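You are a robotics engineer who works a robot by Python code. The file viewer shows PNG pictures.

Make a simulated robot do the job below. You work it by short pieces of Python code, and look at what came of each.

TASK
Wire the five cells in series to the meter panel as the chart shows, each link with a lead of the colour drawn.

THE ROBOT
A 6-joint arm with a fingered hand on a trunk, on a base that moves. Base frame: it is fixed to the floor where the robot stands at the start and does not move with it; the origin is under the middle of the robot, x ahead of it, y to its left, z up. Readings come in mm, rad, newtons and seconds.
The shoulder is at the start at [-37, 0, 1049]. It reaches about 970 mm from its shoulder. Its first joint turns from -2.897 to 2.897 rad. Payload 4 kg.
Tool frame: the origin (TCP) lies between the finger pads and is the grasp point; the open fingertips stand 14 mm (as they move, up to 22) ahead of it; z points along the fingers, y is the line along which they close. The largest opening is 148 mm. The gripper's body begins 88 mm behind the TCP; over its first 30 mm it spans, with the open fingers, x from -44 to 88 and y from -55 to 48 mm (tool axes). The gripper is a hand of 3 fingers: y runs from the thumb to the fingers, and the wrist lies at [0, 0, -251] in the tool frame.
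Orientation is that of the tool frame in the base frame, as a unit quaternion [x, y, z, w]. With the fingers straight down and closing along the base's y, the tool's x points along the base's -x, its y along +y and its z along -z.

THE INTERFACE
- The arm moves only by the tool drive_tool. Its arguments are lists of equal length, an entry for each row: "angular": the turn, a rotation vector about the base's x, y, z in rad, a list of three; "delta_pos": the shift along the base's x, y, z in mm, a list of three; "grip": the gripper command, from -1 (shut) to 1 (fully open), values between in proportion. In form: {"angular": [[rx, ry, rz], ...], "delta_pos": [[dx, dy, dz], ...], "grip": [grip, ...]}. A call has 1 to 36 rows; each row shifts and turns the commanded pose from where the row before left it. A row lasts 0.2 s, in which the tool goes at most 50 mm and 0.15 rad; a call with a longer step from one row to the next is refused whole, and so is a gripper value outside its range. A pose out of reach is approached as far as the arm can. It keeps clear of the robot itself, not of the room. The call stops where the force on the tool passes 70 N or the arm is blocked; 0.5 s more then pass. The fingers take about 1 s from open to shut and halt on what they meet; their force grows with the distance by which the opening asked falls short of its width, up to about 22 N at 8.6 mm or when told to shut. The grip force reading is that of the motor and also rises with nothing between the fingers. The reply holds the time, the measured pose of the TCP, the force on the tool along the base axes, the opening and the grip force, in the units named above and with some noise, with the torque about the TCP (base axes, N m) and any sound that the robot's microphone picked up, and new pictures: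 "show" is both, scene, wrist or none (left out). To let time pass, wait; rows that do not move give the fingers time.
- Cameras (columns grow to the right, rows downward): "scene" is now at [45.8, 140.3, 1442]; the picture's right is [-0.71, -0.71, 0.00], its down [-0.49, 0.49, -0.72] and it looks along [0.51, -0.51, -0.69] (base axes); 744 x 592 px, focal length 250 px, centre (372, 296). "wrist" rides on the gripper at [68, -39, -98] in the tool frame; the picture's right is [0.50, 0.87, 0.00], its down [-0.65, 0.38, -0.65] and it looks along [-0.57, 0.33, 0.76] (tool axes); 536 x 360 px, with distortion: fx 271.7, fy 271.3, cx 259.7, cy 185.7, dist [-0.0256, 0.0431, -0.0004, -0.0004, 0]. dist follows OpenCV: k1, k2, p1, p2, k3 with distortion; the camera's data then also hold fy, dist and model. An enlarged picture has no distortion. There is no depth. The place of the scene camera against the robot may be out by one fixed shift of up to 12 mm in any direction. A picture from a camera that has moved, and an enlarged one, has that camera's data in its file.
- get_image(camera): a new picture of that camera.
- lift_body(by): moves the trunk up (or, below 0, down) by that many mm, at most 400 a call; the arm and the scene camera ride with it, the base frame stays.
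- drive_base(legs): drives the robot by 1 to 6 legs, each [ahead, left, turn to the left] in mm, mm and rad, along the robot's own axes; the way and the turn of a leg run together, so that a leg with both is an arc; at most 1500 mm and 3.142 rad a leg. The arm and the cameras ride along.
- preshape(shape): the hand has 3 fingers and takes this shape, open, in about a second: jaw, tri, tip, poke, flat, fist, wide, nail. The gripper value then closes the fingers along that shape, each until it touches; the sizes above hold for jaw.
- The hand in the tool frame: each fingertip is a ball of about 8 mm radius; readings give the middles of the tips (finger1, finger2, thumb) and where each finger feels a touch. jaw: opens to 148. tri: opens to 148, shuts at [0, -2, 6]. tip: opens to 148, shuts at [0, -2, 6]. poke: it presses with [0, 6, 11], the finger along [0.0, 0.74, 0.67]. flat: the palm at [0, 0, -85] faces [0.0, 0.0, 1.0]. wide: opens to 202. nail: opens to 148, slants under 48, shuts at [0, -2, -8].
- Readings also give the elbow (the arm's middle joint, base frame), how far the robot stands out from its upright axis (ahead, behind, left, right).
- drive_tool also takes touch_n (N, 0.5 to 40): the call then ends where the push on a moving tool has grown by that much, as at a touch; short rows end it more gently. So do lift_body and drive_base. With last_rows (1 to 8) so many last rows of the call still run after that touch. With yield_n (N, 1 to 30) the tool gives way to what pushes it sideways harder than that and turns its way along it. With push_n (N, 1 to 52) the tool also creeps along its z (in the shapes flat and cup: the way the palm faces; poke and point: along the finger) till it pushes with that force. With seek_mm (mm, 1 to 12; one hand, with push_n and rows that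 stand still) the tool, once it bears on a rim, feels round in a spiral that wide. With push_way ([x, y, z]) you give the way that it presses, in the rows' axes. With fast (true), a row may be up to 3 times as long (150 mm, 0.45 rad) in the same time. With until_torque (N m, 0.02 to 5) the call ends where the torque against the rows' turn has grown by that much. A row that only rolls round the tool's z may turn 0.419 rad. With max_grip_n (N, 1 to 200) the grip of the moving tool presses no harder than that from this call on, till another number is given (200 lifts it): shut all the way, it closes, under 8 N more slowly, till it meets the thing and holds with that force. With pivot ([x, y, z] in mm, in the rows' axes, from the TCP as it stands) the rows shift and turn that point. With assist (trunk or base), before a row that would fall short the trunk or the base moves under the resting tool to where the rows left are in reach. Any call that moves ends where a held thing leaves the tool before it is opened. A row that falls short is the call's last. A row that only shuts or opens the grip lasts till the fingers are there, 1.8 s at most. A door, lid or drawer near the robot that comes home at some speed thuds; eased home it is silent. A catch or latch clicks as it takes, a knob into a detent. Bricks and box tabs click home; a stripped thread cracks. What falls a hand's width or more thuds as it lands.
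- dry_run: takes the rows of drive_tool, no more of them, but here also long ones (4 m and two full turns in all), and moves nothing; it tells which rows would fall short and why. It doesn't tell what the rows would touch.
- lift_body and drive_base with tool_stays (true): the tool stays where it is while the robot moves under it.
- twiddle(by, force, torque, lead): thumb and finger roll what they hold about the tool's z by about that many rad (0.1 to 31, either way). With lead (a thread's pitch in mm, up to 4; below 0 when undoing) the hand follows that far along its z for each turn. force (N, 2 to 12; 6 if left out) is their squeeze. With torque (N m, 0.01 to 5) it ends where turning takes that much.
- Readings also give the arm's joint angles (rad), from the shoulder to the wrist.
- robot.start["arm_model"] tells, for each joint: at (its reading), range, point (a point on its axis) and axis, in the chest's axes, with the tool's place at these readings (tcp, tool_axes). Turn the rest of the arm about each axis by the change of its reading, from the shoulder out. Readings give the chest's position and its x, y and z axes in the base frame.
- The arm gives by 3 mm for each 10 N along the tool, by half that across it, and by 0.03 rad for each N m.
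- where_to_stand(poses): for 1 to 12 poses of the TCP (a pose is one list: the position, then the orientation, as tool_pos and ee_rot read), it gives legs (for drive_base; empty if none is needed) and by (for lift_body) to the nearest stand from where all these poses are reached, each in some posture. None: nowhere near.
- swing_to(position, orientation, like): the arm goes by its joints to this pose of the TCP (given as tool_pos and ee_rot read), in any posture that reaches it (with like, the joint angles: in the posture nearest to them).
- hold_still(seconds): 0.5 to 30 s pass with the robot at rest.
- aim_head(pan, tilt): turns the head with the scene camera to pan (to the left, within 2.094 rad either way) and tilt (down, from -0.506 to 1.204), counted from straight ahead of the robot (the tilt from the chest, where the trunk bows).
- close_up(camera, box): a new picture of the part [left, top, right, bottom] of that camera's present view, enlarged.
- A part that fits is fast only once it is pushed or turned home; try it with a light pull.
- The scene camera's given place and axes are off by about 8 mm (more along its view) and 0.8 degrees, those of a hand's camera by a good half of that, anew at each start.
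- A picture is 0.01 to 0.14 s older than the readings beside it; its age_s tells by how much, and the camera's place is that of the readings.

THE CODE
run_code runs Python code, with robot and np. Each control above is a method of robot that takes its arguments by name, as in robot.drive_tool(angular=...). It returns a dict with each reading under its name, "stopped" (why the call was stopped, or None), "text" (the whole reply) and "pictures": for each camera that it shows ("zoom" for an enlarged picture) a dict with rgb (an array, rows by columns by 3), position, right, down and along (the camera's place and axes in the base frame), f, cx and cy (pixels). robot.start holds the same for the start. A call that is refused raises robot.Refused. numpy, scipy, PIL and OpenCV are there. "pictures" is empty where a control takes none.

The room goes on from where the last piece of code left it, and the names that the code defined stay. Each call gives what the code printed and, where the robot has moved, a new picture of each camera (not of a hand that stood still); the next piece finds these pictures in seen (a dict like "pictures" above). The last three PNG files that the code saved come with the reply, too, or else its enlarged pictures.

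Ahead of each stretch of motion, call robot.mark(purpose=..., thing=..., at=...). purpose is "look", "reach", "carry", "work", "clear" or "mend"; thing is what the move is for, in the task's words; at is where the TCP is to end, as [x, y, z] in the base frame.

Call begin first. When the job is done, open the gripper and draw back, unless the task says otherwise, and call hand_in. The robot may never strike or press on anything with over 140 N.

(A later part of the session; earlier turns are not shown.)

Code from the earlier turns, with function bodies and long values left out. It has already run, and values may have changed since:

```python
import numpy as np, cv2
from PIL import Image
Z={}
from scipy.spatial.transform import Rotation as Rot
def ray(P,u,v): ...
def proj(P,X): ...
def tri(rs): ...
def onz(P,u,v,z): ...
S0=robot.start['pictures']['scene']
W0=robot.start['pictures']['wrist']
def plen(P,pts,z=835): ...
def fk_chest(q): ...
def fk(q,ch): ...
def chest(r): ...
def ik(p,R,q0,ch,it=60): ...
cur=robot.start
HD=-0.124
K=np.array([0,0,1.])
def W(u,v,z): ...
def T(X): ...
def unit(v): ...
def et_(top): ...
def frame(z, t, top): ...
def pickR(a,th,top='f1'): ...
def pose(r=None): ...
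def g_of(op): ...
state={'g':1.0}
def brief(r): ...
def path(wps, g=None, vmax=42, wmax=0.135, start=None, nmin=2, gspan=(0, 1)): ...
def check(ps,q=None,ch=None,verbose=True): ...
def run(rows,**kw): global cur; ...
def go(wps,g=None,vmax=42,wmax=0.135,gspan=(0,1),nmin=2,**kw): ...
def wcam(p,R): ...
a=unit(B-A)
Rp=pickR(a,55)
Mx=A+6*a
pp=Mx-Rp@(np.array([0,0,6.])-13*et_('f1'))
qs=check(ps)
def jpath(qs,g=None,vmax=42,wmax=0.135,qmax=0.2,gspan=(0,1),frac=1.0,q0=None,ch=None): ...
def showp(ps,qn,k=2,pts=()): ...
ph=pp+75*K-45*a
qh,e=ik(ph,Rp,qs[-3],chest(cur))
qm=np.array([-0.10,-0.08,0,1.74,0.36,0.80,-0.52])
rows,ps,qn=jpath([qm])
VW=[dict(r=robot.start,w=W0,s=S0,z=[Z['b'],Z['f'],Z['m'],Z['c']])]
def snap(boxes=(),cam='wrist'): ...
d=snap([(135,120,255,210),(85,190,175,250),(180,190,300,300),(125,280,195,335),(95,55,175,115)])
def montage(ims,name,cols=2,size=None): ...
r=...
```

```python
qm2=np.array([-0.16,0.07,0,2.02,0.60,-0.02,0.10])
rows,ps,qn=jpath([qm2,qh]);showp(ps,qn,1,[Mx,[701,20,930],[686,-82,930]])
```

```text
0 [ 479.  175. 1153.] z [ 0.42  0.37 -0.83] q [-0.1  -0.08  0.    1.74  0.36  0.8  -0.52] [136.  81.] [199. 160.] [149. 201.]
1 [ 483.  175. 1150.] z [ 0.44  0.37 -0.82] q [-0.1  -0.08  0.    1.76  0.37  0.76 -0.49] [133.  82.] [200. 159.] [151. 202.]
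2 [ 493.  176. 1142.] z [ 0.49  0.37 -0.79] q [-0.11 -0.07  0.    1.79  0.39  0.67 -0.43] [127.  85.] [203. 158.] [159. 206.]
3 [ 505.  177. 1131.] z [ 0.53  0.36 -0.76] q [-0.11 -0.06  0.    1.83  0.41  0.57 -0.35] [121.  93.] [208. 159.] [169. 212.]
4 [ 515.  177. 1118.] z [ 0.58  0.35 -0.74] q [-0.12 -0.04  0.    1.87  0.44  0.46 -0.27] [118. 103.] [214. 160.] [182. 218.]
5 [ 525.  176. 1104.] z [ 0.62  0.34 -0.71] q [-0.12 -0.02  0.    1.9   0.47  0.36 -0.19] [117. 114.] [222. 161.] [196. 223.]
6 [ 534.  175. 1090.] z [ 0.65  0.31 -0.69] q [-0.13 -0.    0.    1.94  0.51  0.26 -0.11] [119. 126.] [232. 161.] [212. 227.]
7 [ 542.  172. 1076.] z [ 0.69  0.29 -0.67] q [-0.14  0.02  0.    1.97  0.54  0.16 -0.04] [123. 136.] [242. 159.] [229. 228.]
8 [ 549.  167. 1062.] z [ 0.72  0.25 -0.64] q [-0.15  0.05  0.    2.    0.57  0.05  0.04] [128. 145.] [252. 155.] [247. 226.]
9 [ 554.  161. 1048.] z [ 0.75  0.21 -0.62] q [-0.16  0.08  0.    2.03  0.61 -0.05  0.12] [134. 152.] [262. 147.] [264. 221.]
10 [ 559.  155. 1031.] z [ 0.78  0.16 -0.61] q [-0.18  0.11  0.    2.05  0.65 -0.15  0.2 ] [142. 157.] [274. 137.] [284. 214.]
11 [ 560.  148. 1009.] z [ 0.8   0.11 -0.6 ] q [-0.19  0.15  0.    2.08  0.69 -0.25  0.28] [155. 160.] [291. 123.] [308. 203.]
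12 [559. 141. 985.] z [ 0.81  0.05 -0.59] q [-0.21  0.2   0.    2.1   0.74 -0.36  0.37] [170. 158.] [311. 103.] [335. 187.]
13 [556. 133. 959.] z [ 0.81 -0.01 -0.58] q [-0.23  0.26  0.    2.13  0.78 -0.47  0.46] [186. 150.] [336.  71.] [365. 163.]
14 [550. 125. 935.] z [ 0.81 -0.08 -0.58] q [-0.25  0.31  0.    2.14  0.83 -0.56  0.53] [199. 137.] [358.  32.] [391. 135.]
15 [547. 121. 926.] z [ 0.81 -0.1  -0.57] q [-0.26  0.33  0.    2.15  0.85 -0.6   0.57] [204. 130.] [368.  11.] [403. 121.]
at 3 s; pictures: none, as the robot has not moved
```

```python
q11=qn[11]
rows,ps,qn=jpath([q11],g_of(110))
r=run(rows,show='both')
d=snap([(230,80,350,160),(250,160,370,240),(110,120,200,200)])
montage([z['rgb'] for z in d['z']],'m.png')
```

```text
t 5.7 stop None | uvz [ 557.5  150.5 1012.7] F [-0.2, -0.5, 0.3] Tq [0.03, 0.01, 0.04] w 108.3 gf 0.0
   q [-0.201, 0.147, 0.0, 2.082, 0.733, -0.257, 0.248] tips [[53.0, 30.0, 7.4], [-54.0, 31.0, 7.5], [0.2, -62.9, 5.7]]
    joints allow a turn about the tool's z of [2.793, -3.316]
at 6 s; pictures: scene, wrist, m.png
```

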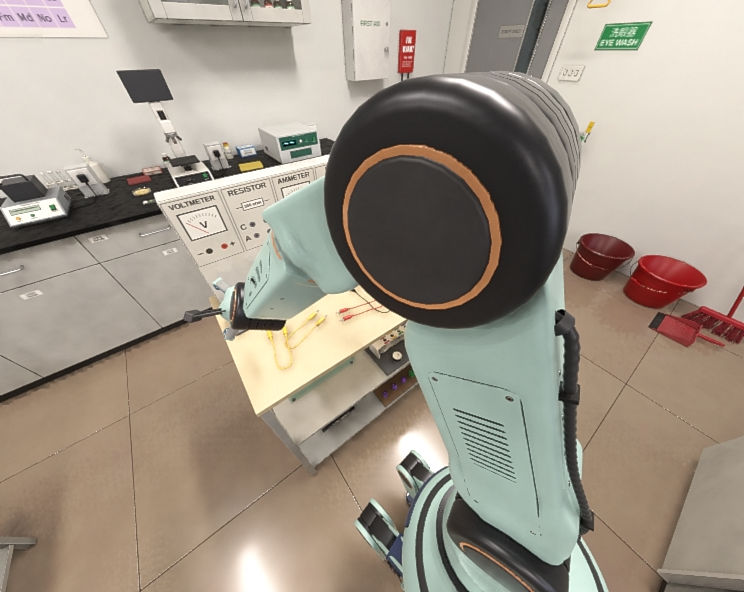

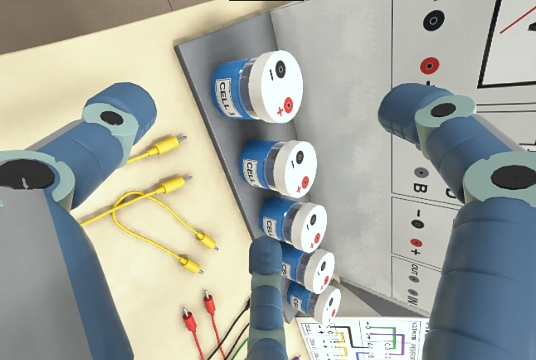

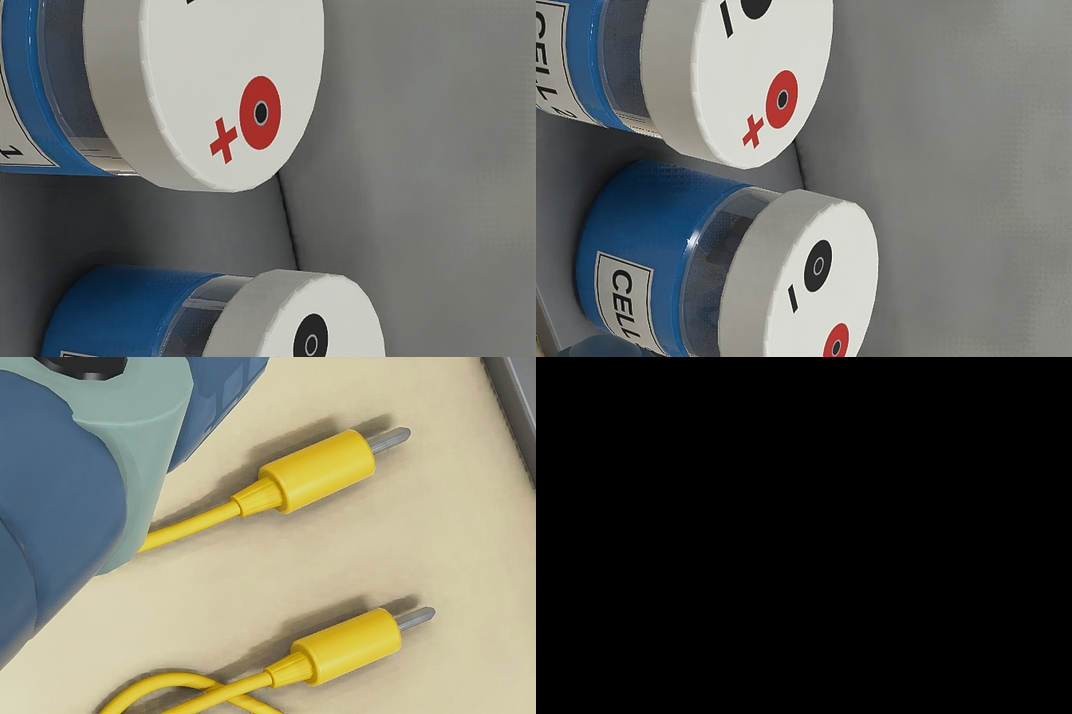

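```python
for b in [(240,50,330,125),(270,195,360,310),(380,0,480,85),(385,150,475,305),(165,215,245,285),(165,280,245,345)]:
    d['z'].append(robot.close_up(camera='wrist',box=list(b))['pictures']['zoom'])
SZ=[Z[k] for k in 'adeghkl']+[robot.close_up(camera='scene',box=[175,200,275,270])['pictures']['zoom']]
def disk(P,uv,rad):
    # centre of a socket disc near uv; rad = rough radius in px
    im=P['rgb'];h,w=im.shape[:2];u,v=uv;s=int(rad*1.9)+3
    x0,y0=int(max(0,u-s)),int(max(0,v-s));x1,y1=int(min(w,u+s+1)),int(min(h,v+s+1))
    if x1-x0<5 or y1-y0<5: return None
    k=4 if rad<20 else 1
    g=cv2.resize(im[y0:y1,x0:x1,1].astype(np.float32),None,fx=k,fy=k,interpolation=cv2.INTER_CUBIC)
    bg=np.percentile(g,75);cu,cv_=(u-x0+.5)*k-.5,(v-y0+.5)*k-.5
    yy,xx=np.mgrid[:g.shape[0],:g.shape[1]];near=np.hypot(xx-cu,yy-cv_)<rad*k*.7
    if near.sum()<3: return None
    fg=np.percentile(g[near],35)
    if bg-fg<25: return None
    cs,_=cv2.findContours((g<(bg+fg)/2).astype(np.uint8),cv2.RETR_EXTERNAL,cv2.CHAIN_APPROX_NONE)
    best=None
    for c in cs:
        if len(c)<12: continue
        (ex,ey),(a,b),ang=cv2.fitEllipse(c);A=cv2.contourArea(c)
        if c[:,0,0].min()==0 or c[:,0,1].min()==0 or c[:,0,0].max()==g.shape[1]-1 or c[:,0,1].max()==g.shape[0]-1: continue
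        if abs(A/(np.pi*a*b/4+1e-9)-1)>.05 or not .6<max(a,b)/2/k/rad<1.5 or min(a,b)/max(a,b)<.3: continue
        dd=np.hypot(ex-cu,ey-cv_)/k
        if dd<rad*1.1 and (best is None or dd<best[0]): best=(dd,np.array([(ex+.5)/k-.5+x0,(ey+.5)/k-.5+y0]),max(a,b)/2/k)
    return best and best[1:]
def conv(Pa,uv,Pb):
    o,dd=ray(Pa,*uv);return proj(Pb,o+dd*500)
# rough pixel places in the full pictures
rough=[{'c1-':conv(Z['b'],(262,322),W0),'c1+':conv(Z['b'],(230,307),W0),'c2-':conv(Z['b'],(173,276),W0),'c2+':conv(Z['b'],(136,257),W0),'c3-':conv(Z['b'],(70,223),W0),'c4+':conv(Z['c'],(62,302),W0),'V-':conv(Z['f'],(275,147),W0),'V+':conv(Z['f'],(239,133),W0)},
 {'c1-':(225.7,142),'c1+':(208,156.6),'c2-':(177.3,181.7),'c2+':(160,196),'c3-':(130.5,220.5),'c3+':(113.6,234),'V-':(281.4,210),'V+':(263.2,224.2),'A':(222,256.6),'B':(204.4,270.6),'C':(232,274.5),'D':(213.6,289),'M-':(165.6,301.6),'M+':(148,315)},
 {'c1-':(280,70),'c1+':(288.5,105),'c2-':(299.7,157),'c2+':(305,182.5),'c3-':(313.5,219.5),'c3+':(317.5,238),'c4-':(322.5,265),'c4+':(325.5,279),'c5-':(330,297),'c5+':(332,308),'V-':(433.5,20),'V+':(429.5,66),'B':(420,172.5),'M-':(417,223),'M+':(416,243),'OUT':(414,280),'IN':(413.5,293)}]
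OBS=[]  # (kind, name, picture, uv)
def collect(name,full,uv,zs,kind,dist=400,R=8.5):
    best=None
    for z in zs:
        q=conv(full,uv,z);res=None
        for sc in (1,.75,1.35,.55,1.8):
            res=disk(z,q,R*z['f']/dist*sc)
            if res: break
        if res and (best is None or z['f']>best[0]['f']): best=(z,res[0],res[1])
    if best: OBS.append((kind,name,best[0],best[1]));return True
for i,rg in enumerate(rough):
    print(i,[n for n,uv in rg.items() if not collect(n,VW[i]['w'],uv,VW[i]['z'],'w',[620,430,330][i])])
sr={'c1-':(Z['a'],(101,119)),'c1+':(Z['a'],(165,92)),'c2-':(Z['a'],(271,47)),'c2+':(Z['a'],(328,23)),'c3-':(Z['g'],(509,470)),'c3+':(Z['g'],(544,455)),'c4-':(Z['h'],(33,191)),'c4+':(Z['h'],(72,175)),'c5-':(Z['h'],(137,148)),'c5+':(Z['h'],(172,133)),
'V-':(Z['g'],(200,401)),'V+':(Z['g'],(252,384)),'D':(Z['e'],(96,453)),'B':(Z['e'],(118,519)),'M-':(Z['e'],(286,464)),'M+':(Z['e'],(353,441)),'OUT':(Z['e'],(498,393)),'IN':(Z['e'],(557,373)),'A':(S0,(256.5,235.5)),'C':(S0,(252.3,225))}
print([n for n,(z,uv) in sr.items() if not collect(n,S0,conv(z,uv,S0),SZ,'s',950)])
ims=[]
for kind,n,z,uv in OBS:
    im=cv2.warpAffine(z['rgb'],np.array([[2,0,40-2*uv[0]],[0,2,40-2*uv[1]]]),(80,80));cv2.drawMarker(im,(40,40),(0,255,0),0,10);cv2.putText(im,kind+n,(0,10),0,.4,(0,0,255));ims.append(im)
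montage(ims,'m.png',12)
```

```text
0 ['c3-']
1 []
2 ['c2-', 'c5+']
[]
at 6 s; pictures: m.png
```

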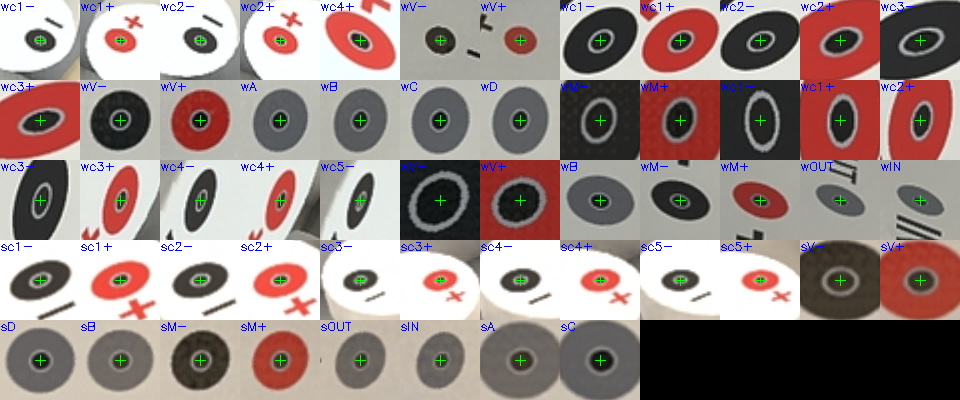

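```python
from scipy.optimize import least_squares
CAL={'w':np.zeros(6),'s':np.zeros(6)}
def corr(P,c,e=None):
    C=np.column_stack([P['right'],P['down'],P['along']]);d=dict(P)
    if e is not None: c=c+e
    d['position']=np.array(P['position'])+C@c[:3];C=C@Rot.from_rotvec(c[3:]).as_matrix()
    d['right'],d['down'],d['along']=C.T;return d
SOCK={}
def vkey(kind,P): return (kind,)+tuple(np.round(P['position'],1))+tuple(np.round(P['along'],4))
def adjust(verbose=True,struct=True):
    global SOCK
    names=sorted({o[1] for o in OBS});keys=sorted({vkey(o[0],o[2]) for o in OBS})
    X0=[SOCK[n] if n in SOCK else tri([ray(o[2],*o[3]) for o in OBS if o[1]==n])[0] for n in names]
    x0=np.r_[CAL['w'],CAL['s'],np.ravel(X0),np.zeros(6*len(keys)),0,0,0,0,0]
    nn=len(names);cells=[i for i,n in enumerate(names) if n[0]=='c'];pan=[i for i,n in enumerate(names) if n[0]!='c']
    ki=[keys.index(vkey(o[0],o[2])) for o in OBS];ni=np.array([names.index(o[1]) for o in OBS])
    Cs=np.array([np.column_stack([o[2]['right'],o[2]['down'],o[2]['along']]) for o in OBS]);Ps=np.array([o[2]['position'] for o in OBS])
    xy=np.array([[(o[3][0]+.5-o[2]['cx'])/o[2]['f'],(o[3][1]+.5-o[2]['cy'])/o[2]['f']] for o in OBS]);isw=np.array([o[0]=='w' for o in OBS])
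    sg=np.array([np.hypot(.4/o[2]['f'],3e-4) for o in OBS])
    def res(x,split=False):
        X=x[12:12+3*nn].reshape(-1,3);E=x[12+3*nn:-5].reshape(-1,6)
        c=np.where(isw[:,None],x[:6],x[6:12])+E[ki]
        dd=np.einsum('nij,ni->nj',Cs,X[ni]-Ps)-c[:,:3];dd=Rot.from_rotvec(c[:,3:]).inv().apply(dd)
        e=(dd[:,:2]/dd[:,2:]-xy)
        if split: return e*dd[:,2:]
        out=[(e/sg[:,None]).ravel(),x[:3]/4,x[3:6]/.008,x[6:9]/10,x[9:12]/.014,(E/np.array([.4,.4,.4,.001,.001,.001])).ravel()]
        if struct:
            nrm=np.array([np.cos(HD+x[-5]),np.sin(HD+x[-5]),0])
            out+=[(X[cells,2]-930-x[-4])/.2,(X[pan]@nrm-790-x[-3])/.2]
        out+=[x[-5:]/100]
        return np.concatenate(out)
    s=least_squares(res,x0,x_scale='jac',loss='soft_l1');x=s.x
    CAL['w'],CAL['s']=x[:6].copy(),x[6:12].copy();SOCK={n:x[12+3*i:15+3*i].copy() for i,n in enumerate(names)}
    if verbose:
        cov=np.linalg.pinv(s.jac.T@s.jac);sd=np.sqrt(np.diag(cov))
        with np.printoptions(precision=4): print('cost',s.cost,'w',CAL['w'],'sd',sd[:6],'\ns',CAL['s'],'\nplane',x[-5:-2])
        print('rms mm',np.sqrt((res(x,True)**2).mean()),'max',np.abs(res(x,True)).max())
        for i,n in enumerate(names): print(n,T(SOCK[n]),sd[12+3*i:15+3*i],end=' | ' if i%2==0 else '\n')
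        if verbose>1:
            with np.printoptions(precision=4): print(x[12+3*nn:-5].reshape(-1,6))
adjust(2,False);adjust(2)
```

```text
cost 2.4167613204336797 w [-2.8036 -2.2916 -2.0448 -0.0047 -0.0037 -0.004 ] sd [1.7003 2.128  3.8068 0.0035 0.0026 0.0059] 
s [-4.0944 -4.6319 -0.5749 -0.0107 -0.0104  0.0055] 
plane [0. 0. 0.]
rms mm 0.04214693782169532 max 0.15714195171636952
A [ 844.6    5.3 1015.3] [3.5 2.2 4.1] | B [ 844.4  -39.3 1015.2] [3.2 2.1 4. ]
C [ 844.5    5.3 1055.5] [3.5 2.3 4.1] | D [ 844.6  -39.3 1055.3] [3.7 2.4 4.1]
IN [ 843.  -331.6 1015. ] [4.3 3.4 4.3] | M+ [ 843.7 -185.5 1015.1] [3.6 2.6 4.1]
M- [ 844.  -141.  1015.1] [3.4 2.4 4.1] | OUT [ 843.2 -287.3 1015. ] [4.1 3.1 4.3]
V+ [ 845.4  106.7 1015.3] [2.9 1.9 4. ] | V- [ 845.7  150.8 1015.3] [3.  1.9 4. ]
c1+ [729.4 112.1 900.1] [2.6 1.2 4.1] | c1- [730.  152.2 900. ] [2.7 1.2 4.2]
c2+ [728.2   1.8 900.5] [2.5 1.3 4.1] | c2- [728.8  41.8 900.2] [2.7 1.3 4.2]
c3+ [ 727.2 -108.4  900.6] [2.7 1.7 4.2] | c3- [727.6 -68.4 900.5] [2.6 1.5 4.1]
c4+ [ 726.6 -219.1  900.4] [3.  1.8 4.3] | c4- [ 726.9 -178.9  900.4] [2.9 2.  4.2]
c5+ [-389.7  436.8 1778.3] [7.2 7.9 8.7] | c5- [ 726.5 -289.7  900.2] [3.4 2.6 4.4]
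[[-0.0034 -0.0073  0.0086 -0.      0.     -0.    ]
 [-0.0027  0.0005 -0.0095 -0.     -0.      0.0001]
 [-0.0219  0.0076  0.0419 -0.     -0.      0.0001]
 [-0.0052  0.006  -0.1177 -0.0001 -0.     -0.0001]
 [ 0.0041 -0.0336  0.0535  0.0001  0.     -0.    ]]
cost 1487.614092686367 w [ 132.0589  136.0508 -321.5938   -0.0907    0.0669    0.1703] sd [3.6398 4.5605 8.8525 0.0152 0.0137 0.0138] 
s [ -6.5519 101.8042  -1.3882   0.5043  -0.2814   0.3011] 
plane [  -0.3644  439.3191 -401.8977]
rms mm 3.22017647651255 max 20.047866758111407
A [ 457.9  111.4 1448.4] [2.1 2.3 3.2] | B [ 450.1   91.1 1448. ] [2.2 2.7 3.2]
C [ 457.   109.1 1468.3] [2.2 2.4 3.8] | D [ 448.4   86.6 1468. ] [2.4 2.9 3.7]
IN [ 402.   -35.6 1440.4] [4.5 6.1 3.3] | M+ [ 425.1   25.8 1443.9] [3.2 4.4 3.2]
M- [ 431.5   45.6 1444.9] [3.  3.9 3.2] | OUT [ 408.7  -17.8 1441.5] [4.1 5.6 3.3]
V+ [ 478.8  164.4 1452.1] [2.  1.7 3.3] | V- [ 487.3  188.7 1453.5] [2.3 1.9 3.3]
c1+ [ 432.3  180.7 1369.5] [1.6 1.4 1.6] | c1- [ 436.4  204.9 1371.5] [2.4 1.6 1.7]
c2+ [ 415.1  118.6 1367.7] [1.3 1.9 1.6] | c2- [ 422.6  140.1 1367. ] [1.3 1.5 1.7]
c3+ [ 394.5   66.6 1369.3] [2.5 3.6 1.6] | c3- [ 401.7   84.8 1368.7] [2.1 2.9 1.6]
c4+ [ 384.7   -2.7 1364.5] [3.5 5.6 1.9] | c4- [ 381.1   38.7 1369.5] [2.7 4.1 1.7]
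c5+ [ -24.4  194.  1369.8] [6.7 9.5 1.8] | c5- [ 363.3   -3.7 1369.5] [3.5 5.3 1.6]
[[  0.0389  -0.1323  -0.3194   0.0009  -0.0064   0.0004]
 [  0.1896   0.2178   0.2819  -0.0008   0.0023  -0.0003]
 [ -2.9191  -0.0756  75.1987   0.0001  -0.0016  -0.0002]
 [  0.7213  -0.0318  -0.0402  -0.0005  -0.      -0.0009]
 [  0.0886   0.1568 -54.694    0.0003   0.0449   0.0972]]
at 6 s; pictures: none, as the robot has not moved
```

```python
CAL={'w':np.zeros(6),'s':np.zeros(6)}
SOCK={}
for i in range(5):
    SOCK['c%d-'%(i+1)]=W(729,152-110.4*i,900);SOCK['c%d+'%(i+1)]=W(729,112-110.4*i,900)
for n,(v,z) in {'V-':(151,1015),'V+':(107,1015),'A':(5,1015),'B':(-39,1015),'C':(5,1055),'D':(-39,1055),'M-':(-141,1015),'M+':(-185,1015),'OUT':(-287,1015),'IN':(-331,1015)}.items(): SOCK[n]=W(845,v,z)
adjust(2)
def cw(P): return corr(P,CAL['w'])
def cs(P): return corr(P,CAL['s'])
z2=VW[2]['z'][2];z1=VW[1]['z'][4]
montage([z1['rgb'],z2['rgb'],VW[2]['z'][7]['rgb'],VW[2]['z'][8]['rgb']],'m.png')
```

```text
cost 3.066589704762734 w [-2.7789 -2.106  -2.1487 -0.0045 -0.0036 -0.0038] sd [1.6525 2.0159 3.7948 0.0034 0.0019 0.0046] 
s [-3.4853 -5.8006 -0.5141 -0.0118 -0.0111  0.0049] 
plane [ -0.0057 -29.2912  54.2706]
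rms mm 0.05054465993045868 max 0.20026442109142098
A [ 844.3    5.4 1015.5] [2.7 1.8 4. ] | B [ 844.1  -39.1 1015.5] [2.8 1.8 4. ]
C [ 844.3    5.4 1055.6] [2.7 1.8 4. ] | D [ 844.1  -39.  1055.6] [2.8 1.9 4. ]
IN [ 842.4 -331.  1015.2] [4.  2.9 4.1] | M+ [ 843.2 -185.1 1015.3] [3.3 2.2 4. ]
M- [ 843.5 -140.7 1015.4] [3.1 2.  4. ] | OUT [ 842.7 -286.8 1015.3] [3.8 2.7 4.1]
V+ [ 844.9  106.7 1015.6] [2.7 1.6 4. ] | V- [ 845.1  150.8 1015.7] [2.8 1.6 4. ]
c1+ [728.9 112.2 900.7] [2.4 1.1 4.1] | c1- [729.2 152.3 900.7] [2.5 1.  4.1]
c2+ [728.    1.9 900.7] [2.4 1.2 4.1] | c2- [728.3  42.  900.7] [2.4 1.2 4.1]
c3+ [ 727.1 -108.4  900.7] [2.6 1.5 4.1] | c3- [727.4 -68.3 900.7] [2.5 1.4 4.1]
c4+ [ 726.3 -218.8  900.7] [2.9 1.7 4.1] | c4- [ 726.7 -178.7  900.7] [2.8 1.7 4.1]
c5+ [ 725.4 -329.3  900.7] [3.5 2.4 4.1] | c5- [ 726.1 -289.1  900.7] [3.3 2.1 4.1]
[[-0.0058 -0.0099  0.0039 -0.     -0.      0.    ]
 [ 0.0005  0.0018 -0.0047 -0.     -0.      0.    ]
 [-0.0185  0.0167  0.0534 -0.0001  0.      0.0001]
 [-0.0156  0.0053 -0.1484 -0.0001 -0.0001 -0.0002]
 [ 0.0112 -0.0408  0.0683  0.0001  0.      0.    ]]
at 6 s; pictures: m.png
```

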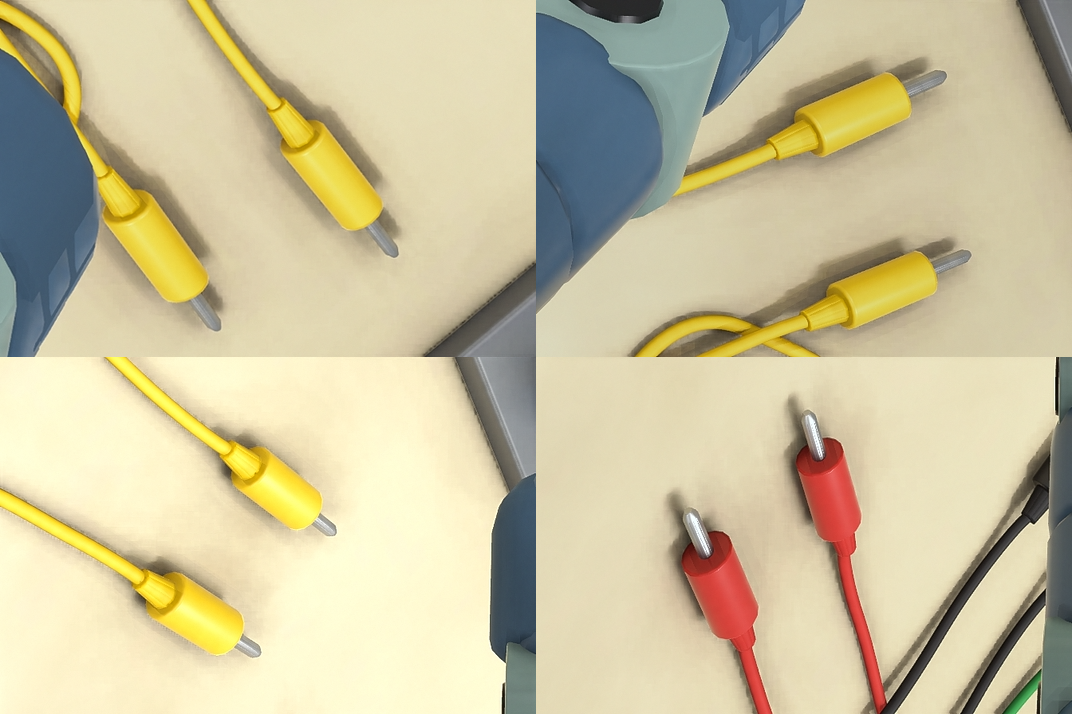

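```python
HD=-0.1297
U=np.array([np.cos(HD),np.sin(HD),0]);V=np.array([-np.sin(HD),np.cos(HD),0])
c1,c2,c0=cw(z1),cw(z2),cw(Z['m'])
pt={}
for n,obs in {'a tip':[(c1,(397,256)),(c2,(946-536,75)),(c0,(290,335))],'b tip':[(c1,(219,330)),(c2,(970-536,255)),(c0,(231,269))],
 'a rel':[(c1,(275,105)),(c2,(774-536,150)),(c0,(343,278))],'b rel':[(c1,(105,175)),(c2,(806-536,319)),(c0,(292,219))]}.items():
    X,e=tri([ray(P,*uv) for P,uv in obs]);pt[n]=X;print(n,T(X),e)
print(np.linalg.norm(pt['a tip']-pt['a rel']),np.linalg.norm(pt['b tip']-pt['b rel']))
def cmask(im,col):
    h=cv2.cvtColor(cv2.GaussianBlur(im,(3,3),0),cv2.COLOR_RGB2HSV).astype(int);H_,S_,V_=h[...,0],h[...,1],h[...,2]
    if col=='y': return (H_>17)&(H_<35)&(S_>135)&(V_>90)
    if col=='r': return ((H_<9)|(H_>170))&(S_>110)&(V_>50)
    if col=='g': return (H_>45)&(H_<80)&(S_>90)&(V_>40)
    if col=='b': return (H_>105)&(H_<120)&(S_>125)&(V_>70)
    if col=='p': return (H_>125)&(H_<160)&(S_>80)&(V_>40)
    if col=='k': return (V_<85)&(S_<80)
DIM=dict(r=7.,L=28.,pin=16.,rel=12.,r1=4.2,r2=2.8)
def projn(P,X):
    d=np.atleast_2d(X)-P['position'];z=d@P['along']
    if P.get('dist') is not None: return np.array([proj(P,x) for x in np.atleast_2d(X)])
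    return np.c_[P['cx']-.5+P['f']*(d@P['right'])/z,P['cy']-.5+P['f']*(d@P['down'])/z]
def circ(c,a,r,n=40):
    b=unit(np.cross(a,[.3,.5,.8]));e=np.cross(a,b);t=np.linspace(0,2*np.pi,n,endpoint=False)
    return c+r*(np.outer(np.cos(t),b)+np.outer(np.sin(t),e))
def plug_polys(P,c,a,D=None):
    D=D or DIM;h=D['L']/2
    parts=[np.r_[circ(c-h*a,a,D['r']-.6),circ(c-(h-.6)*a,a,D['r']),circ(c+(h-.6)*a,a,D['r']),circ(c+h*a,a,D['r']-.6)],np.r_[circ(c-h*a,a,D['r1']),circ(c-(h+D['rel'])*a,a,D['r2'])],
           np.r_[circ(c+h*a,a,2),circ(c+(h+D['pin']-2.2)*a,a,2),circ(c+(h+D['pin']-.6)*a,a,1.1),circ(c+(h+D['pin'])*a,a,.3)]]
    return [cv2.convexHull(projn(P,x).astype(np.float32))[:,0] for x in parts]
def draw_plug(P,c,a,im=None,col=(255,0,255),D=None):
    im=P['rgb'].copy() if im is None else im
    for pl in plug_polys(P,c,a,D): cv2.polylines(im,[(pl*16).astype(np.int32)],True,col,1,cv2.LINE_AA,4)
    return im
ims=[]
for P in (c1,c2):
    im=None
    for n in 'ab':
        a_=unit(pt[n+' tip']-pt[n+' rel']);im=draw_plug(P,pt[n+' tip']-a_*30,a_,im)
    ims.append(cv2.resize(im,None,fx=1.5,fy=1.5,interpolation=cv2.INTER_CUBIC))
montage(ims,'m.png')
```

```text
a tip [643.2 114.3 808.5] [0.4, 0.3, 0.3]
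b tip [626.7  65.9 807. ] [0.5, 0.3, 0.3]
a rel [592.  120.8 806.7] [0.2, 0.3, 0.3]
b rel [577.7  79.4 807. ] [0.6, 0.3, 0.4]
51.6548780064121 50.820922534332595
at 6 s; pictures: m.png
```

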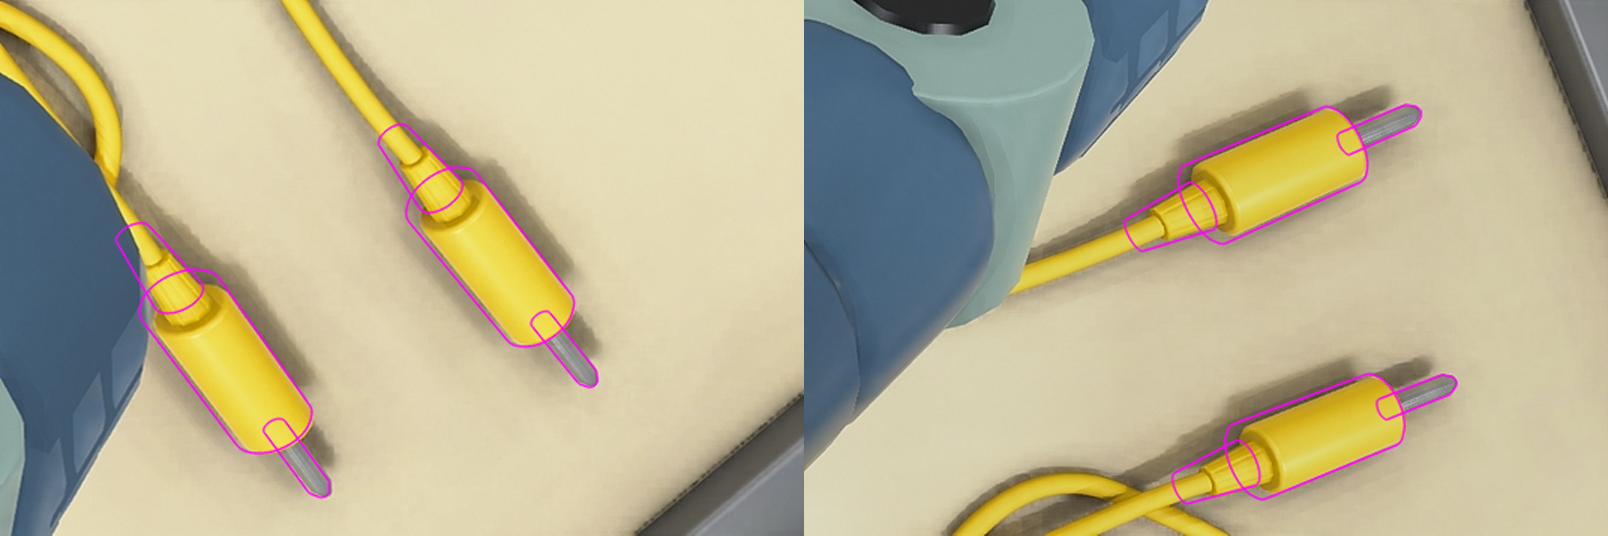

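```python
from scipy import ndimage as ndi
def sdist(m):
    m=ndi.binary_fill_holes(ndi.binary_closing(np.pad(m,4,mode='edge'),iterations=1))[4:-4,4:-4]
    return ndi.gaussian_filter(np.where(m,.5-ndi.distance_transform_edt(m),ndi.distance_transform_edt(~m)-.5),1.0)
def finger_mask(im,col='y'):
    h=cv2.cvtColor(cv2.GaussianBlur(im,(3,3),0),cv2.COLOR_RGB2HSV).astype(int);H_,S_,V_=h[...,0],h[...,1],h[...,2]
    m=(H_>92)&(H_<116)&(S_>45)
    if col=='b': m&=~cmask(im,'b')
    if col!='g': m|=(H_>55)&(H_<=92)&(S_>25)
    return ndi.binary_opening(m,iterations=2)
def outline(P,c,a,D=None,n=14):
    # silhouette points of the body and the relief, as 3D points
    D=D or DIM;h=D['L']/2;o=P['position'];w=(o-c)-((o-c)@a)*a;dw=np.linalg.norm(w);w/=dw;s=np.cross(a,w);ax=(o-c)@a
    pts=[]
    def side(x,r):
        al=np.arccos(r/dw);return [c+x*a+r*(np.cos(al)*w+sg*np.sin(al)*s) for sg in(1,-1)]
    for x in np.linspace(-h+1.2,h-1.2,n): pts+=side(x,D['r'])
    for x in np.linspace(2,D['rel']-1,4): pts+=side(-h-x,D['r1']+(D['r2']-D['r1'])*x/D['rel'])
    for sg in(1,-1):
        far=(ax*sg>h)
        for t in np.linspace(-1.3,1.3,n): pts.append(c+sg*(h-.2)*a+(D['r']-.2)*((-1 if far else 1)*np.cos(t)*w+np.sin(t)*s))
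    return np.array(pts)
def inpoly(pl,q,m=0): return np.array([cv2.pointPolygonTest(pl,(float(x),float(y)),True)>-m for x,y in q])
def fit_plug(views,c,a,col,flat=None,prior=None,fitdim=False,tips=(),rels=(),masks=None,verbose=True):
    # views: corrected pictures; flat: height of the axis if it lies on the bench
    SD=[sdist(cmask(P['rgb'],col) if masks is None else masks[i]) for i,P in enumerate(views)];FM=[ndi.distance_transform_edt(~finger_mask(P['rgb'],col)) if finger_mask(P['rgb'],col).any() else np.full(P['rgb'].shape[:2],99.) for P in views]
    c=np.array(c,float);a=unit(a);D=dict(DIM)
    for it,sc in enumerate((2.,1.,.5,.3,.25)):
        b1=unit(np.cross(a,[.1,.2,1]));b2=np.cross(a,b1);use=[]
        for P,sd,fm in zip(views,SD,FM):
            X=outline(P,c,a,D);q=projn(P,X);pl=plug_polys(P,c,a,D);k=P['f']/((c-P['position'])@P['along']);hh,ww=sd.shape
            ok=(q[:,0]>3)&(q[:,1]>3)&(q[:,0]<ww-4)&(q[:,1]<hh-4)
            ok&=ndi.map_coordinates(fm,q.T[::-1],order=1,mode='nearest')>max(2.5,k*.6)
            isrel=np.zeros(len(X),bool);isrel[28:36]=True
            ok&=np.where(isrel,~inpoly(pl[0],q,k*.7),~inpoly(pl[1],q,k*.7)&~inpoly(pl[2],q,k*.3))
            use.append((ok,k))
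        def unpack(x):
            DD=dict(D)
            if fitdim: DD['r']+=x[5];DD['L']+=x[6];DD['r1']+=x[7];DD['r2']+=x[8]
            return c+x[:3],unit(a+(x[3]*b1+x[4]*b2)/15),DD
        def res(x):
            cc,aa,DD=unpack(x);out=[]
            for P,sd,(ok,k) in zip(views,SD,use):
                q=projn(P,outline(P,cc,aa,DD)[ok]);e=ndi.map_coordinates(sd,q.T[::-1],order=1,mode='nearest')/k
                out.append(np.sign(e)*np.sqrt(np.log1p((e/sc)**2))*sc/.3)
            for i,uv in tips: out.append((projn(views[i],cc+aa*(DD['L']/2+DD['pin']-.3))[0]-uv)/use[i][1]/.15)
            for i,uv in rels: out.append((projn(views[i],cc-aa*(DD['L']/2+DD['rel']))[0]-uv)/use[i][1]/.3)
            if flat is not None: out.append([(cc[2]-flat)/.15,aa[2]/.02])
            if prior: out.append(prior(cc,aa))
            out.append(x*.01)
            return np.concatenate(out)
        s=least_squares(res,np.zeros(9 if fitdim else 5),diff_step=None,x_scale=1.,method='lm');c,a,D=unpack(s.x)
    sd_=np.sqrt(np.diag(np.linalg.pinv(s.jac.T@s.jac)))
    if verbose:
        with np.printoptions(precision=3): print('fit c',T(c).round(1),'a',T(a),'n',[int(u[0].sum()) for u in use],'cost %.1f'%s.cost,'sd',sd_[:5].round(2),D if fitdim else '')
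    return c,a
DIM.update(r=6.5,L=25,pin=16,rel=10,r1=3.8,r2=2.5)
PL={}
for n in 'ab':
    a_=unit(pt[n+' tip']-pt[n+' rel']);PL['y1'+n]=fit_plug([c1,c2],pt[n+' tip']-a_*28.5,a_,'y',fitdim=True)
ims=[]
for P in (c1,c2):
    im=None
    for n in 'ab': im=draw_plug(P,*PL['y1'+n],im)
    ims.append(cv2.resize(im,None,fx=1.5,fy=1.5,interpolation=cv2.INTER_CUBIC))
montage(ims,'m.png')
print('tray corner',T(tri([ray(cs(Z['a']),104,295),ray(cw(Z['b']),329,268),ray(cw(VW[2]['w']),174,46)])[0]))
print('table corner',T(tri([ray(cs(S0),258,415),ray(cw(Z['b']),491,112)])[0]),T(onz(cs(S0),498,261,800.5)),'trayR',T(onz(cs(Z['h']),243,215,810)),'chart',T(onz(cs(Z['h']),240,197,801)),T(onz(cs(Z['h']),505,77,801)))
print('panel top',T(tri([ray(cs(Z['g']),24,233),ray(cw(Z['f']),273,301),ray(cw(VW[1]['w']),365,271)])[0]))
print('lid edge',[T(onz(cs(Z['a']),*p,900.7)) for p in[(72,115),(205,95),(150,66),(130,148)]])
```

```text
fit c [614.3 118.4 808.4] a [ 0.99  -0.137 -0.016] n [50, 50] cost 2.1 sd [0.19 0.11 0.34 0.06 0.44] {'r': np.float64(6.415437362217898), 'L': np.float64(26.13582164943238), 'pin': 16, 'rel': 10, 'r1': np.float64(4.129457087932733), 'r2': np.float64(2.92462089278964)}
fit c [598.4  74.2 808.9] a [ 0.963 -0.266 -0.052] n [49, 50] cost 2.0 sd [0.15 0.13 0.27 0.06 0.36] {'r': np.float64(6.394775474697954), 'L': np.float64(26.265364423973796), 'pin': 16, 'rel': 10, 'r1': np.float64(4.073829601946625), 'r2': np.float64(2.9060775227408384)}
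tray corner [675.9 204.4 809. ]
table corner [402.5 235.4 794.4] [ 399.1 -799.6  800.5] trayR [ 679.1 -374.   810. ] chart [ 714.  -397.9  801. ] [ 705.5 -795.5  801. ]
panel top [ 833.5  202.2 1186.4]
lid edge [array([743.7, 169.9, 900.7]), array([709.8,  97. , 900.7]), array([759.6, 116.3, 900.7]), array([691.6, 149.7, 900.7])]
at 6 s; pictures: m.png
```

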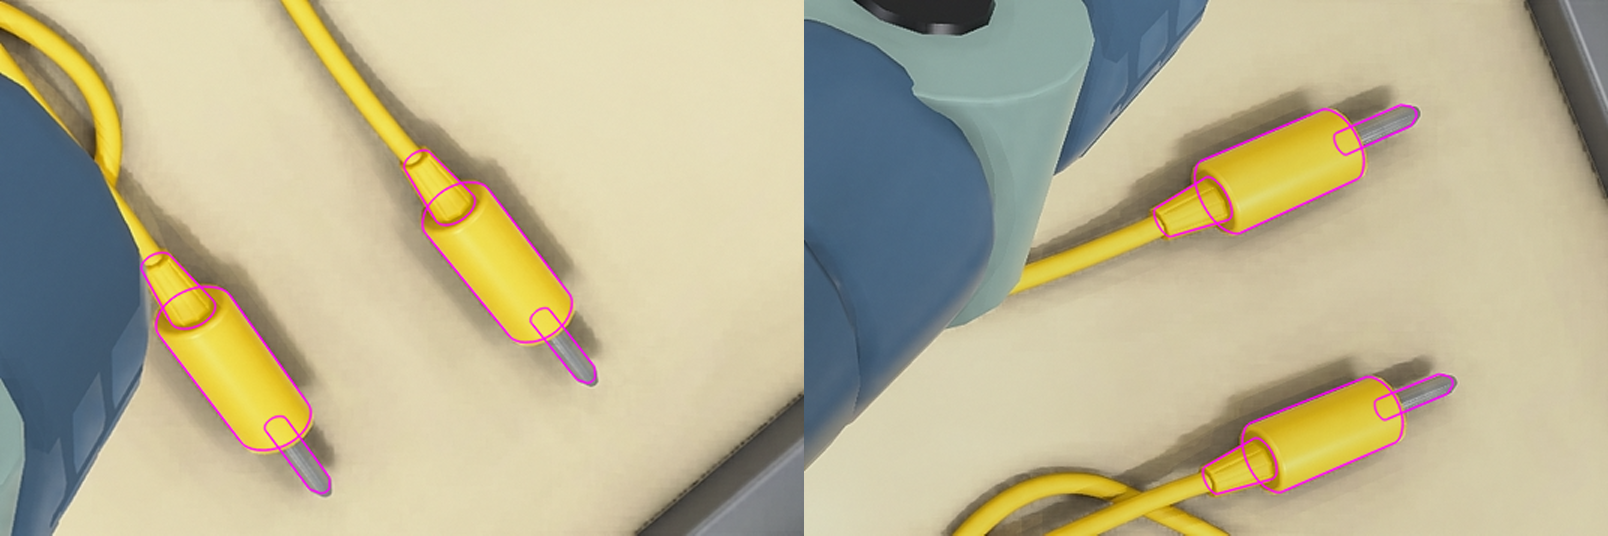

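```python
DIM.update(r=6.45,L=26,pin=16,rel=10,r1=4.05,r2=2.85)
ZP=807.5
c,a=fit_plug([c1,c2],*PL['y1a'],'y',flat=ZP);a=unit([a[0],a[1],0])
def pick_pose(c,a,th,op,top='f1',xg=-8.5,h=1.5):
    R=pickR(a,th,top);r=8+op/2
    # the lower fingers end at xg along the plug once shut on it (r=16.7)
    Mg=c+xg*a+h*K
    p=Mg-R@(np.array([0,0,6.])-16.7/2*et_(top))
    return p+K*(r-16.7)/2*np.sin(np.radians(th)),R
TH=45
pp,Rp=pick_pose(c,a,TH,30)
rows,ps=path([(pp+32*K-6*a,Rp)],g_of(30),gspan=(0,.8));qs=check(ps);showp(ps,qs,2,[c])
robot.mark(purpose='reach',thing='first plug of the left yellow lead',at=[float(x) for x in pp])
r=run(rows,show='both')
```

```text
fit c [614.7 118.2 807.6] a [ 0.991 -0.135 -0.004] n [50, 50] cost 6.2 sd [0.11 0.06 0.14 0.06 0.21] 
rows 7 err 0.0000 step 0.07 qend [-0.18  0.54  0.    1.88  1.06 -0.38  0.32] min [-0.2   0.14  0.    1.88  0.72 -0.38  0.26] max [-0.18  0.54  0.    2.08  1.06 -0.26  0.33] min|q6| 0.26
0 [ 557.  154. 1013.] z [ 0.8   0.12 -0.59] q [-0.2   0.14  0.    2.08  0.72 -0.26  0.26] [162. 145.]
2 [567. 146. 977.] z [ 0.78  0.06 -0.62] q [-0.2   0.23  0.    2.06  0.78 -0.3   0.28] [177. 143.]
4 [583. 134. 918.] z [ 0.75 -0.02 -0.66] q [-0.19  0.37  0.    1.99  0.9  -0.36  0.32] [200. 141.]
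6 [599. 122. 864.] z [ 0.71 -0.08 -0.7 ] q [-0.18  0.51  0.    1.9   1.03 -0.38  0.33] [222. 145.]
7 [602. 120. 854.] z [ 0.7  -0.1  -0.71] q [-0.18  0.54  0.    1.88  1.06 -0.38  0.32] [226. 148.]
t 7.5 stop None | uvz [605.  118.4 849.7] F [-0.5, 0.0, -0.9] Tq [0.02, -0.03, 0.01] w 30.1 gf 0.0
   q [-0.175, 0.548, 0.0, 1.869, 1.056, -0.374, 0.321] tips [[16.2, 9.3, 3.9], [-15.9, 9.3, 3.7], [-0.1, -21.9, 5.2]]
    joints allow a turn about the tool's z of [2.618, -3.316]
at 7 s; pictures: scene, wrist
```

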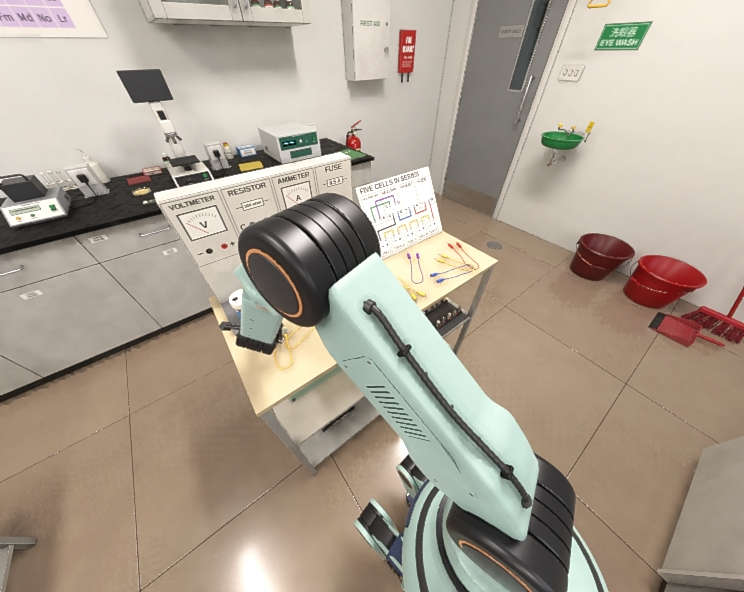

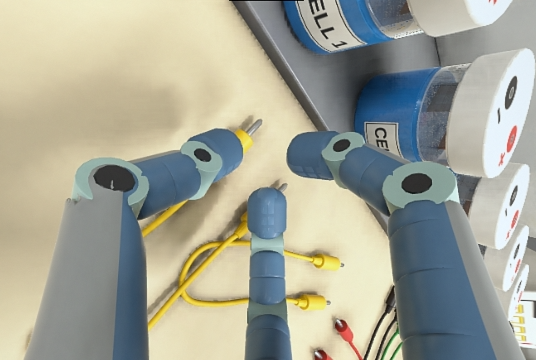

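```python
d=snap([(170,90,380,260),(200,95,290,175),(480,60,536,160)])
p,R=pose();tips=np.array(cur['fingertips']);TW=tips@R.T+p
print('tips uvz',[T(x) for x in TW],'plug',T(c))
P=cw(d['z'][0]);im=draw_plug(P,c,a);draw_plug(P,*PL['y1b'],im)
for X in TW:
    q=projn(P,X)[0];rr=8*P['f']/np.linalg.norm(X-P['position']);cv2.circle(im,tuple(int(x) for x in q),int(rr),(0,255,0),1,cv2.LINE_AA)
montage([cv2.resize(im,None,fx=2,fy=2,interpolation=cv2.INTER_CUBIC)],'m.png',1)
```

```text
tips uvz [array([620.8, 116.3, 860.1]), array([599. , 103.1, 840.6]), array([603.3, 137.8, 838.3])] plug [614.7 118.2 807.6]
at 7 s; pictures: m.png
```

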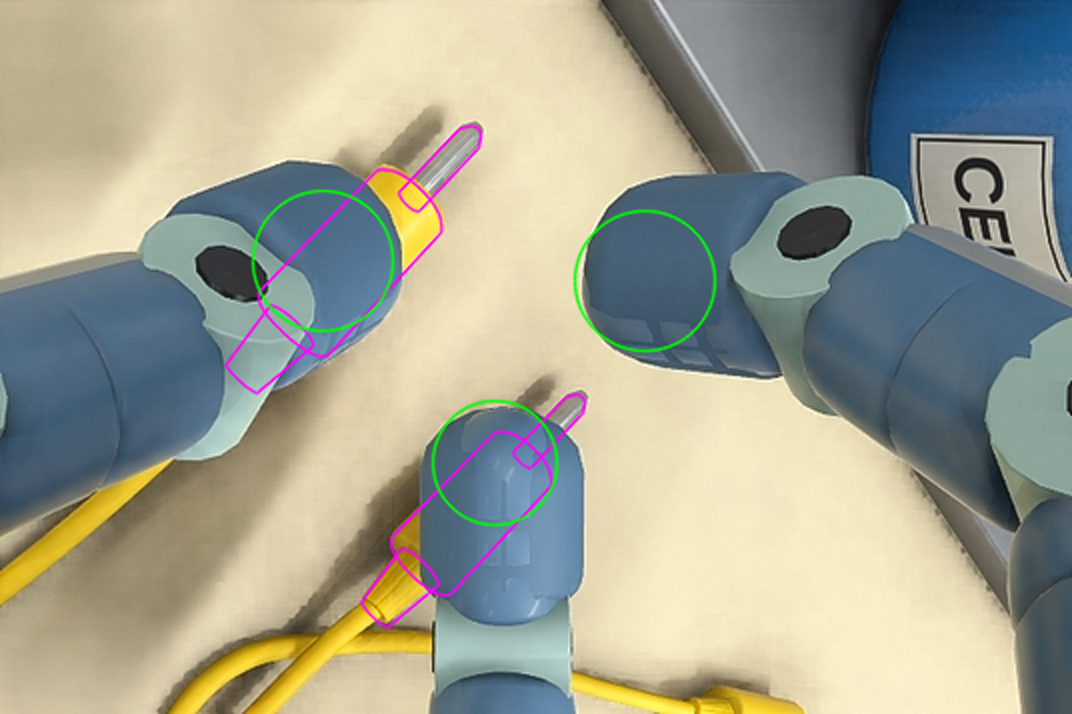

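```python
TI={'f1':0,'f2':1,'th':2}
def tipframe(tips,top):
    tips=np.array(tips,float);i=TI[top];j,k=(i+1)%3,(i+2)%3
    M=(tips[j]+tips[k])/2;s=unit(tips[j]-tips[k]);t=tips[i]-M;t=unit(t-(t@s)*s);n=np.cross(s,t)
    if n[2]<0: n=-n
    return M,np.column_stack([t,np.cross(n,t),n])
def pick_pose2(c,a,th,tips,top='f1',xg=-9.5,h=1.5):
    M,Ft=tipframe(tips,top);th=np.radians(th);a=unit([a[0],a[1],0])
    z=a*np.sin(th)-K*np.cos(th);t=a*np.cos(th)+K*np.sin(th)
    R=np.column_stack([t,np.cross(z,t),z])@Ft.T
    return c+xg*a+h*K-R@M,R
def tipsW(r=None):
    r=r or cur;p,R=pose(r);return np.array(r['fingertips'])@R.T+p
pp,Rp=pick_pose2(c,a,45,cur['fingertips'])
r=go([(pp+13*K,Rp)])
print([T(x) for x in tipsW()],'want mid',T(c-9.5*a))
```

```text
t 8.4 stop None | uvz [607.9 115.7 834.2] F [0.2, -0.3, 0.0] Tq [-0.01, 0.01, -0.02] w 29.6 gf 0.0
   q [-0.152, 0.578, 0.0, 1.864, 0.904, -0.347, 0.513] tips [[18.8, 11.3, 5.7], [-18.5, 10.6, 5.3], [-0.6, -23.0, 5.9]]
    joints allow a turn about the tool's z of [2.443, -3.491]
[array([627.3, 111.7, 845.3]), array([601.4,  98.8, 821.7]), array([606.5, 136.6, 822.9])] want mid [605.3 119.5 807.6]
at 8 s; pictures: scene, wrist
```

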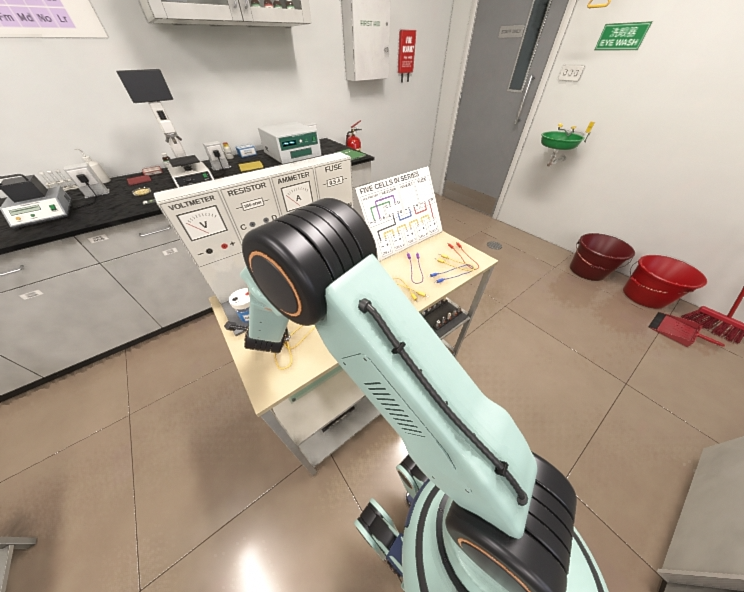

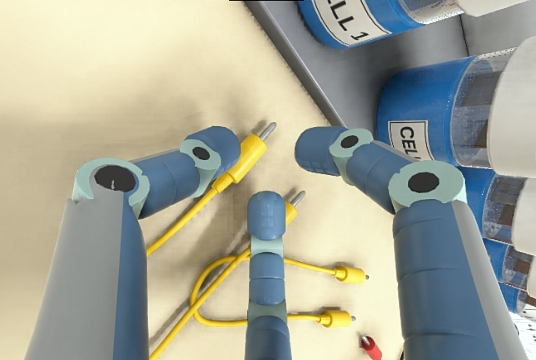

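```python
pp,Rp=pick_pose2(c,a,45,cur['fingertips'],xg=-9.5)
def rows_of(ps,gs=None):
    dp=[ps[i+1][0]-ps[i][0] for i in range(len(ps)-1)];dr=[Rot.from_matrix(ps[i+1][1]@ps[i][1].T).as_rotvec() for i in range(len(ps)-1)]
    return dict(angular=[list(map(float,x)) for x in dr],delta_pos=[list(map(float,x)) for x in dp],grip=list(gs) if gs is not None else [state['g']]*len(dp))
ps=[pose()]+[(pp+h*K,Rp) for h in (10,7,5,3.5,2,1,0,-1,-2,-3,-4,-5,-6)]
r=run(rows_of(ps),touch_n=3)
print([T(x) for x in tipsW()],'want mid',T(c-9.5*a))
d=snap([(180,100,360,240)])
```

```text
t 10.9 stop stopped in row 10: the force on the tool changed by as much as was asked; the commanded pose now lies on the row's line, as far along as the tool got | uvz [608.3 120.  821.9] F [0.4, -0.3, 0.9] Tq [-0.03, -0.04, -0.02] w 29.7 gf 0.0
   q [-0.168, 0.613, 0.0, 1.857, 0.892, -0.396, 0.524] tips [[18.8, 11.3, 5.7], [-18.5, 10.6, 5.3], [-0.6, -23.0, 5.9]]
    touch [None, None, [-4.8, -24.4, 14.7]]
    joints allow a turn about the tool's z of [2.443, -3.491]
    stopped in row 10 the force on the tool changed by as much as was asked; the commanded pose now lies on the row's line, as far along as the tool got
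[array([627.5, 116.2, 833.4]), array([601.8, 102.8, 809.8]), array([607. , 140.5, 810. ])] want mid [605.3 119.5 807.6]
at 11 s; pictures: scene, wrist, 054_zoom.png
```

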